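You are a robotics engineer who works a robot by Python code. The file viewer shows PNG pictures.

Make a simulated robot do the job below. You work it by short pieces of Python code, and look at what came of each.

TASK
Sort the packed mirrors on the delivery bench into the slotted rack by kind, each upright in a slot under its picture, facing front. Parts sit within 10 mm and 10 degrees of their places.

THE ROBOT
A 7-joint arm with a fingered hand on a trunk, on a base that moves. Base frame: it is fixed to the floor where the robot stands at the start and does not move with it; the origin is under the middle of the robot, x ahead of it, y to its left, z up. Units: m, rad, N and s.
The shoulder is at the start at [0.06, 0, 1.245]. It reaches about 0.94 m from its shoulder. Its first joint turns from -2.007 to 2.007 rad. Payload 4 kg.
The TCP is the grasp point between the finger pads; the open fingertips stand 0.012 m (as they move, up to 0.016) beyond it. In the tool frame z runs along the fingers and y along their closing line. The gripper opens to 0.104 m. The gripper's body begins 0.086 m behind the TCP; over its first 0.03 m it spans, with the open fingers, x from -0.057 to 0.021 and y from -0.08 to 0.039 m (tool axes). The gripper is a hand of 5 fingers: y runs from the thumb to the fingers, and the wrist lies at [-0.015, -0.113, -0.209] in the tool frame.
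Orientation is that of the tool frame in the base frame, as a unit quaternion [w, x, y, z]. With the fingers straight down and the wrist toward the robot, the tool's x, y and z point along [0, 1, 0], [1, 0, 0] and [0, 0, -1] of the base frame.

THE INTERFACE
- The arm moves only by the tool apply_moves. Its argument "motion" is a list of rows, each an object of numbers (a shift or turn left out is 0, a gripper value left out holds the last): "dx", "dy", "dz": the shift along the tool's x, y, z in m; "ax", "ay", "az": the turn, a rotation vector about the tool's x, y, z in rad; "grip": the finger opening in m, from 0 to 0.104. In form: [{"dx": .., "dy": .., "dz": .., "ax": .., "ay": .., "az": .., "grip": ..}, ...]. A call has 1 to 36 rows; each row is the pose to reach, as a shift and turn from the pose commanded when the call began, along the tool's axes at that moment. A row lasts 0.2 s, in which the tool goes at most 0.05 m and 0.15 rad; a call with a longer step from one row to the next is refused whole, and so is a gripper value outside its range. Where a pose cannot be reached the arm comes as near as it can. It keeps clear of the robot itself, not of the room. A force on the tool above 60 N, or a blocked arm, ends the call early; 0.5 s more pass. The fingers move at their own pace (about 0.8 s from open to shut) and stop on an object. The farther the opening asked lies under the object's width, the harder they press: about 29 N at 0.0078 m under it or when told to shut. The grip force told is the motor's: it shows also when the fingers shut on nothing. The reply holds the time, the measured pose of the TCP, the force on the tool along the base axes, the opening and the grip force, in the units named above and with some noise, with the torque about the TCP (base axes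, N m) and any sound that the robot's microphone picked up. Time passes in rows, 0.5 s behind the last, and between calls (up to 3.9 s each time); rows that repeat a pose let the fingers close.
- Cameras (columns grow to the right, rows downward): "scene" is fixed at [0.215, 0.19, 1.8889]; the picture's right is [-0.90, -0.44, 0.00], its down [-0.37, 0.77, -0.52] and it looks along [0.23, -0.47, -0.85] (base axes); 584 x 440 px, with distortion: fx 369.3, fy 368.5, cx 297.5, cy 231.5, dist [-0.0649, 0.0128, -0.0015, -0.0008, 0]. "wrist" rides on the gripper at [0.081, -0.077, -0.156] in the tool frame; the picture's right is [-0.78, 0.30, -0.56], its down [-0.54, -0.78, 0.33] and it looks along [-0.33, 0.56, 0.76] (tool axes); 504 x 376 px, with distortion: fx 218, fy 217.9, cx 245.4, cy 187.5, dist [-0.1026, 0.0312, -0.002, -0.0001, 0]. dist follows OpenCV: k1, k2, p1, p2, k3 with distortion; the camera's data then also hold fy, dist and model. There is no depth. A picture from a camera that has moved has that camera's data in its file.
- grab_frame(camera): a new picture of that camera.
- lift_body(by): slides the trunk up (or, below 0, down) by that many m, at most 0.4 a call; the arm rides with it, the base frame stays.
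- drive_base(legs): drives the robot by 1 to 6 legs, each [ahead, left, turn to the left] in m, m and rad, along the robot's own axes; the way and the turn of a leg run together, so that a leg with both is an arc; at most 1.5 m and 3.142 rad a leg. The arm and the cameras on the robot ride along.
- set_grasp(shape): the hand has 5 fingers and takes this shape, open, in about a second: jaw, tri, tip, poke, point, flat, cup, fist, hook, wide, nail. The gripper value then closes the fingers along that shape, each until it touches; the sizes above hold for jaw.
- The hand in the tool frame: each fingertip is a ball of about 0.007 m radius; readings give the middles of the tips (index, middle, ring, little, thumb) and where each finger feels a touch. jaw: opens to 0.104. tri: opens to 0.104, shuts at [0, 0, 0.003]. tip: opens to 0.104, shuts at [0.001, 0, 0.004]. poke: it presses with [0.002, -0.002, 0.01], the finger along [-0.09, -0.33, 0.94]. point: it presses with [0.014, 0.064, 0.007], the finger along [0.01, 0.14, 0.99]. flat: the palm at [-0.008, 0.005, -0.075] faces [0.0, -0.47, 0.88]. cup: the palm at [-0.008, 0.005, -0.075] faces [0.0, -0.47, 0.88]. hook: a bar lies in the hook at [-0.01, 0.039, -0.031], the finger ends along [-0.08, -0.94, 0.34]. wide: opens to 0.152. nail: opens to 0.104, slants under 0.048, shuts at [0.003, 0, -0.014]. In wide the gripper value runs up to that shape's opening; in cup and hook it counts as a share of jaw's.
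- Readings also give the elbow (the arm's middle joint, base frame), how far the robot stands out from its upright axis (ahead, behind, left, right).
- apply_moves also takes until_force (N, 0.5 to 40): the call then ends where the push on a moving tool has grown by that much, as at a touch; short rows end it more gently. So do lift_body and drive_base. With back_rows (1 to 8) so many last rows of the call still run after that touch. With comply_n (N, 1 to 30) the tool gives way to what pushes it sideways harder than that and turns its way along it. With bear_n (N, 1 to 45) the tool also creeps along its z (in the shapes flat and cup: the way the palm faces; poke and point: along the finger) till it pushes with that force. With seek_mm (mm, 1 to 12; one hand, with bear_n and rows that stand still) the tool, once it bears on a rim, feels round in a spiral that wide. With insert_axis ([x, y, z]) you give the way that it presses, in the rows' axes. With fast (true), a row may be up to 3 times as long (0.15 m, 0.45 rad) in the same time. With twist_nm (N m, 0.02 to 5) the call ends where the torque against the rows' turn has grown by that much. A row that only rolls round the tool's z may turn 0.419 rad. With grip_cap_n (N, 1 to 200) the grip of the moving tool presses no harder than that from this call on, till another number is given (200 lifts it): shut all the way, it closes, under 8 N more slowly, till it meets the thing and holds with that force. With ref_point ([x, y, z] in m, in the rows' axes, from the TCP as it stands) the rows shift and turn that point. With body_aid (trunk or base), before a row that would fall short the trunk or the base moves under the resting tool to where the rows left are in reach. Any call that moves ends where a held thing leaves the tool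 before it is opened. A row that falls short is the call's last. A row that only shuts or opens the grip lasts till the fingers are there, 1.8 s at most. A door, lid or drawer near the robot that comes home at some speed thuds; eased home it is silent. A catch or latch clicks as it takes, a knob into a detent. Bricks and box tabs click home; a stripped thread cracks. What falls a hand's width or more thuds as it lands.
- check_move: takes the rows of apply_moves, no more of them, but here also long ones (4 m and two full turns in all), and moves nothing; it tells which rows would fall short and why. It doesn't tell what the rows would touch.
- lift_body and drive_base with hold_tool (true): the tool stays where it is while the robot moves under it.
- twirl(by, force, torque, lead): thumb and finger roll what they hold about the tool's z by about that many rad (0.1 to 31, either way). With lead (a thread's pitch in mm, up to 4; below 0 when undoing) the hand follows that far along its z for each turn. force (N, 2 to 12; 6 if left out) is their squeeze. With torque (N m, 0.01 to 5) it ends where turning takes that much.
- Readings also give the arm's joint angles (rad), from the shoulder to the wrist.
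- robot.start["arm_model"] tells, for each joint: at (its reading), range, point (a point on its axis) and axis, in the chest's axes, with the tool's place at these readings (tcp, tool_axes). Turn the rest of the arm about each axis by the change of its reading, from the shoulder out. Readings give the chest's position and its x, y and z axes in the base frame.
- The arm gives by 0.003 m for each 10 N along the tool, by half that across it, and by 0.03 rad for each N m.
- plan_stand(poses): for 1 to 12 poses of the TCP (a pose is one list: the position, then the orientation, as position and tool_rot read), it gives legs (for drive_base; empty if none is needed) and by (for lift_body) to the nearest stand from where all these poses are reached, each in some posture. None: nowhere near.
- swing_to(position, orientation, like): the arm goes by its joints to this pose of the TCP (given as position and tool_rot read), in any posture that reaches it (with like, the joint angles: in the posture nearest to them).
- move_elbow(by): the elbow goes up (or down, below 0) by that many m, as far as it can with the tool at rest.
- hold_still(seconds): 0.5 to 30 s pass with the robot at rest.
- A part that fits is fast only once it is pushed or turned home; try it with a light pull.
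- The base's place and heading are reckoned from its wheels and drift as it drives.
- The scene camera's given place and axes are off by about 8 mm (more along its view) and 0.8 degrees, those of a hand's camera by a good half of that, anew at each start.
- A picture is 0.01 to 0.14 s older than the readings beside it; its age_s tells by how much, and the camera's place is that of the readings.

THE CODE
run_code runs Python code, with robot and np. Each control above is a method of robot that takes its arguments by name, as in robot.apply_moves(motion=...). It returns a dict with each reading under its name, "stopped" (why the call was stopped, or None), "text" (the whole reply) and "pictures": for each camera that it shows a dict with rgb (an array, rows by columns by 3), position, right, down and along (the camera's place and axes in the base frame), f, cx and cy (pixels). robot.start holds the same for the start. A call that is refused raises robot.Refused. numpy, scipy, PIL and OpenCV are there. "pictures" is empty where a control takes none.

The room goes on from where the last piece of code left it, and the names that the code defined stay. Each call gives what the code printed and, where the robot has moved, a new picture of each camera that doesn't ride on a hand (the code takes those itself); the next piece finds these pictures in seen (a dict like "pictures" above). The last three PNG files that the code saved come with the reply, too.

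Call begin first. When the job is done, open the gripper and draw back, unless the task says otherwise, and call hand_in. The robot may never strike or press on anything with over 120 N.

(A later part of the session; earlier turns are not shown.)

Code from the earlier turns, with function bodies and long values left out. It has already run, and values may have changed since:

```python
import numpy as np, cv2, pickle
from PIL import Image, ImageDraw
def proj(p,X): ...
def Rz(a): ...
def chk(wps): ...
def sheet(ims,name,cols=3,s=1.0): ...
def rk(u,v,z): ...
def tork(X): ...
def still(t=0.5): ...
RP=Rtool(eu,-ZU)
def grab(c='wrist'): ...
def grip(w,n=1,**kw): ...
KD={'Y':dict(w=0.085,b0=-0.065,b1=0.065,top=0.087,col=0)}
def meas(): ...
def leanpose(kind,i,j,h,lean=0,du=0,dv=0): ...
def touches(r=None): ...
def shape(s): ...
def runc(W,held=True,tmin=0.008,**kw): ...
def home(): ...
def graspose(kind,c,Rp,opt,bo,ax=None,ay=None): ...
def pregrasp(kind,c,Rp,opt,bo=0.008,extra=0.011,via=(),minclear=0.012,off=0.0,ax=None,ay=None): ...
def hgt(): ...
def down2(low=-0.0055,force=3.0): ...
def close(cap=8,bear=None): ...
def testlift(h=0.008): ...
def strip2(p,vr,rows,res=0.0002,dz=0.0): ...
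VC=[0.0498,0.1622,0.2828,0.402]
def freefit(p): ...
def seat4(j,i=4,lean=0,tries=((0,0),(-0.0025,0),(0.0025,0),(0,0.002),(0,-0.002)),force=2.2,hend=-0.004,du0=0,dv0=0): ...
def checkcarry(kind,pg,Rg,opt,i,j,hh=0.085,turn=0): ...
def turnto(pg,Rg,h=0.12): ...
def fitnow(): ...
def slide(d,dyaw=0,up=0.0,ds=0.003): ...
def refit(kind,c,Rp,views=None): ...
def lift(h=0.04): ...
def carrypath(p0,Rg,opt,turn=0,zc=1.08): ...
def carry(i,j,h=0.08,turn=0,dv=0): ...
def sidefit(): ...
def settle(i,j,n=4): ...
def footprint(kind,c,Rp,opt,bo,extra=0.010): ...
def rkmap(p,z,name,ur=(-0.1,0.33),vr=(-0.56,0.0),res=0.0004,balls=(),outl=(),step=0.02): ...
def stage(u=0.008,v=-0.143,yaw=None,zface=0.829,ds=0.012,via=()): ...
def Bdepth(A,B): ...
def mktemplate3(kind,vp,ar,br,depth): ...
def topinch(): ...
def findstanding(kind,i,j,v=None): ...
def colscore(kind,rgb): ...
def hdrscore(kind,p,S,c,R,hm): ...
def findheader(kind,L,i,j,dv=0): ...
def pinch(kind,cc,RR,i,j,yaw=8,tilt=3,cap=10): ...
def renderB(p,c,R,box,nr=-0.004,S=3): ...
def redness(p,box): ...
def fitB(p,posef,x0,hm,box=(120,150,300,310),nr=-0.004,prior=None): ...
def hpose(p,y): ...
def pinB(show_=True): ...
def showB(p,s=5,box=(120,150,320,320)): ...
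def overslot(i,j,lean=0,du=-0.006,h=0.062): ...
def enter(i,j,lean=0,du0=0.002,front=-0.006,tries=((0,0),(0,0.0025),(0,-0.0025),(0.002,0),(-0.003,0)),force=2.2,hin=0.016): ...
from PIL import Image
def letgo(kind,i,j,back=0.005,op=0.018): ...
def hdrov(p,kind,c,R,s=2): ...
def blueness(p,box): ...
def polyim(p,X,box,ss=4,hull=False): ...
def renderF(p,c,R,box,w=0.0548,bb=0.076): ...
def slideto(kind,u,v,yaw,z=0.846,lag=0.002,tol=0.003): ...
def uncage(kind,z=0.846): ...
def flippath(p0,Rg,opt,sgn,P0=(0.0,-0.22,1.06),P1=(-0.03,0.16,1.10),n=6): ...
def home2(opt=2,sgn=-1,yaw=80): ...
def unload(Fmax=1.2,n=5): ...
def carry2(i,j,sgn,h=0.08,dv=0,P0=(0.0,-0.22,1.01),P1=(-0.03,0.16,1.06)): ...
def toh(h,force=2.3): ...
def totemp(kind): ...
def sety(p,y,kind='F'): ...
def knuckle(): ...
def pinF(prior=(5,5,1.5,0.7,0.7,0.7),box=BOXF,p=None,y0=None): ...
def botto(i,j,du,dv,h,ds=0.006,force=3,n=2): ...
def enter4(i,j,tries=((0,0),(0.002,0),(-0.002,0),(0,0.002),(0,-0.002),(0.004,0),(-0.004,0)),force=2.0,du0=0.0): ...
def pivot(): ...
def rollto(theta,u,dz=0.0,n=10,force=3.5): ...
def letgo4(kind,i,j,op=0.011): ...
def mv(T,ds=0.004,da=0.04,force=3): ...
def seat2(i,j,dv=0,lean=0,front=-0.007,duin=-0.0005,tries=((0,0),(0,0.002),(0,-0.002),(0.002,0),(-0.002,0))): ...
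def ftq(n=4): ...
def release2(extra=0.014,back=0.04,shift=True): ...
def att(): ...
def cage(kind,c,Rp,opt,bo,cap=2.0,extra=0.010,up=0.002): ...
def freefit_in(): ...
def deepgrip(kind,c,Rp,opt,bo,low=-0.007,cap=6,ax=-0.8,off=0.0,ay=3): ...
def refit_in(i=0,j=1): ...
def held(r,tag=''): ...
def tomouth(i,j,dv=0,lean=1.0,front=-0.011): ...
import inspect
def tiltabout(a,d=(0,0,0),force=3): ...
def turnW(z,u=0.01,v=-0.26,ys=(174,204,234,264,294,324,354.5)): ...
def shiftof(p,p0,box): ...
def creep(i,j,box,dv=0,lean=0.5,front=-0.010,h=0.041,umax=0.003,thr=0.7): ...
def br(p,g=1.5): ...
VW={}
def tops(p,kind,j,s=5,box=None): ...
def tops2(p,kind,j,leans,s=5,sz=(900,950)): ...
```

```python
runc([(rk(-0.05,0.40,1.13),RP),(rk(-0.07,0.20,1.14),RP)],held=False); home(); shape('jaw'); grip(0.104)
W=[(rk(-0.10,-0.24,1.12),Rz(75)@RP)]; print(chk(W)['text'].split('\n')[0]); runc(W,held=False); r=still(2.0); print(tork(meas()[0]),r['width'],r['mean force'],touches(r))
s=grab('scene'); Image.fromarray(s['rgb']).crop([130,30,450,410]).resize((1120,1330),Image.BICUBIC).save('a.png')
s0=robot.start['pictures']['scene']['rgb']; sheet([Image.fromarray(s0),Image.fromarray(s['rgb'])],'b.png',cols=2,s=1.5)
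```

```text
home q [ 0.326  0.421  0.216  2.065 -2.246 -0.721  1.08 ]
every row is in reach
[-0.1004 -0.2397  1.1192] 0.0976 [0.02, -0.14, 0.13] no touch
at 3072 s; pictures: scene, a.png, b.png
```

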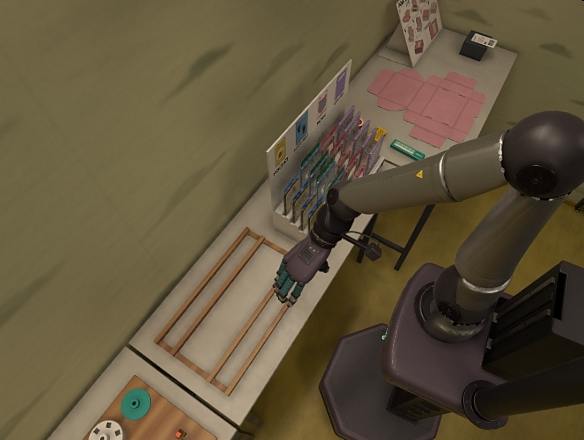

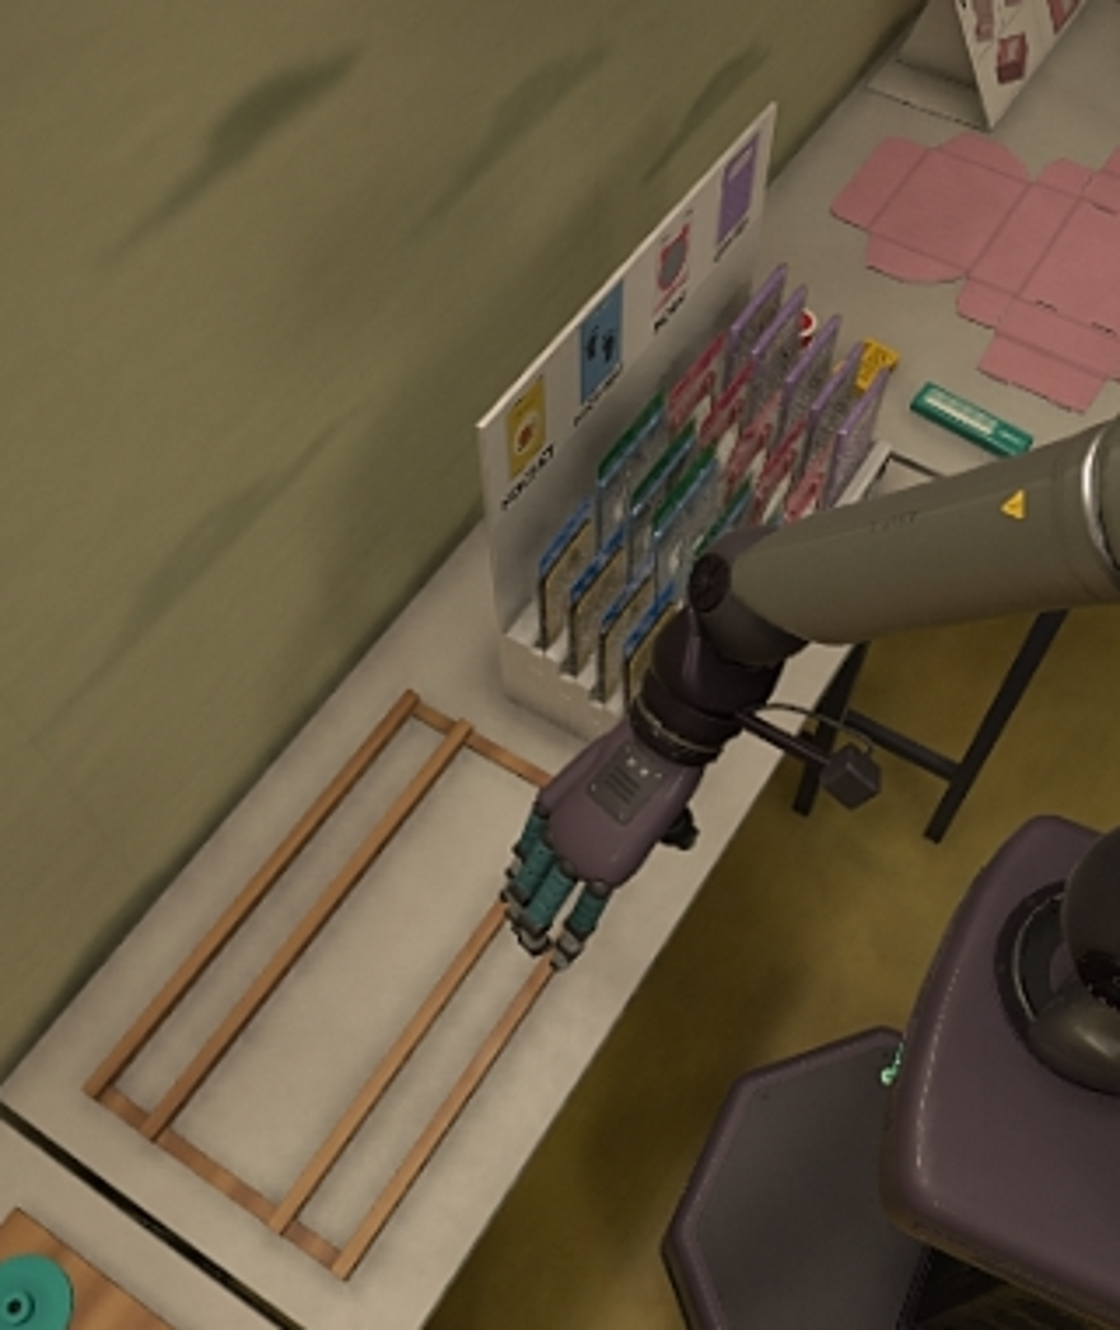

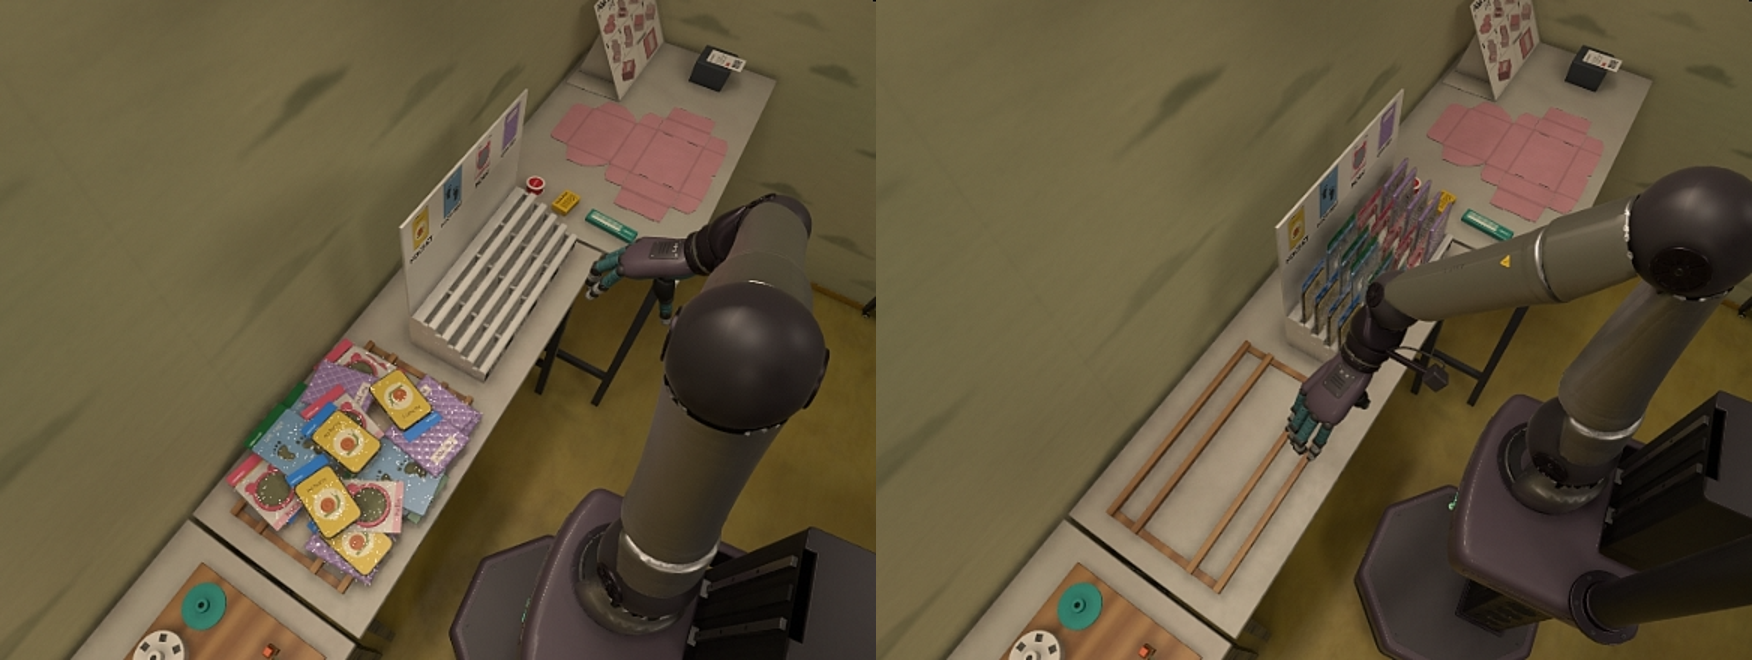

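Request:
hand_in()

```text
Handed in.
```

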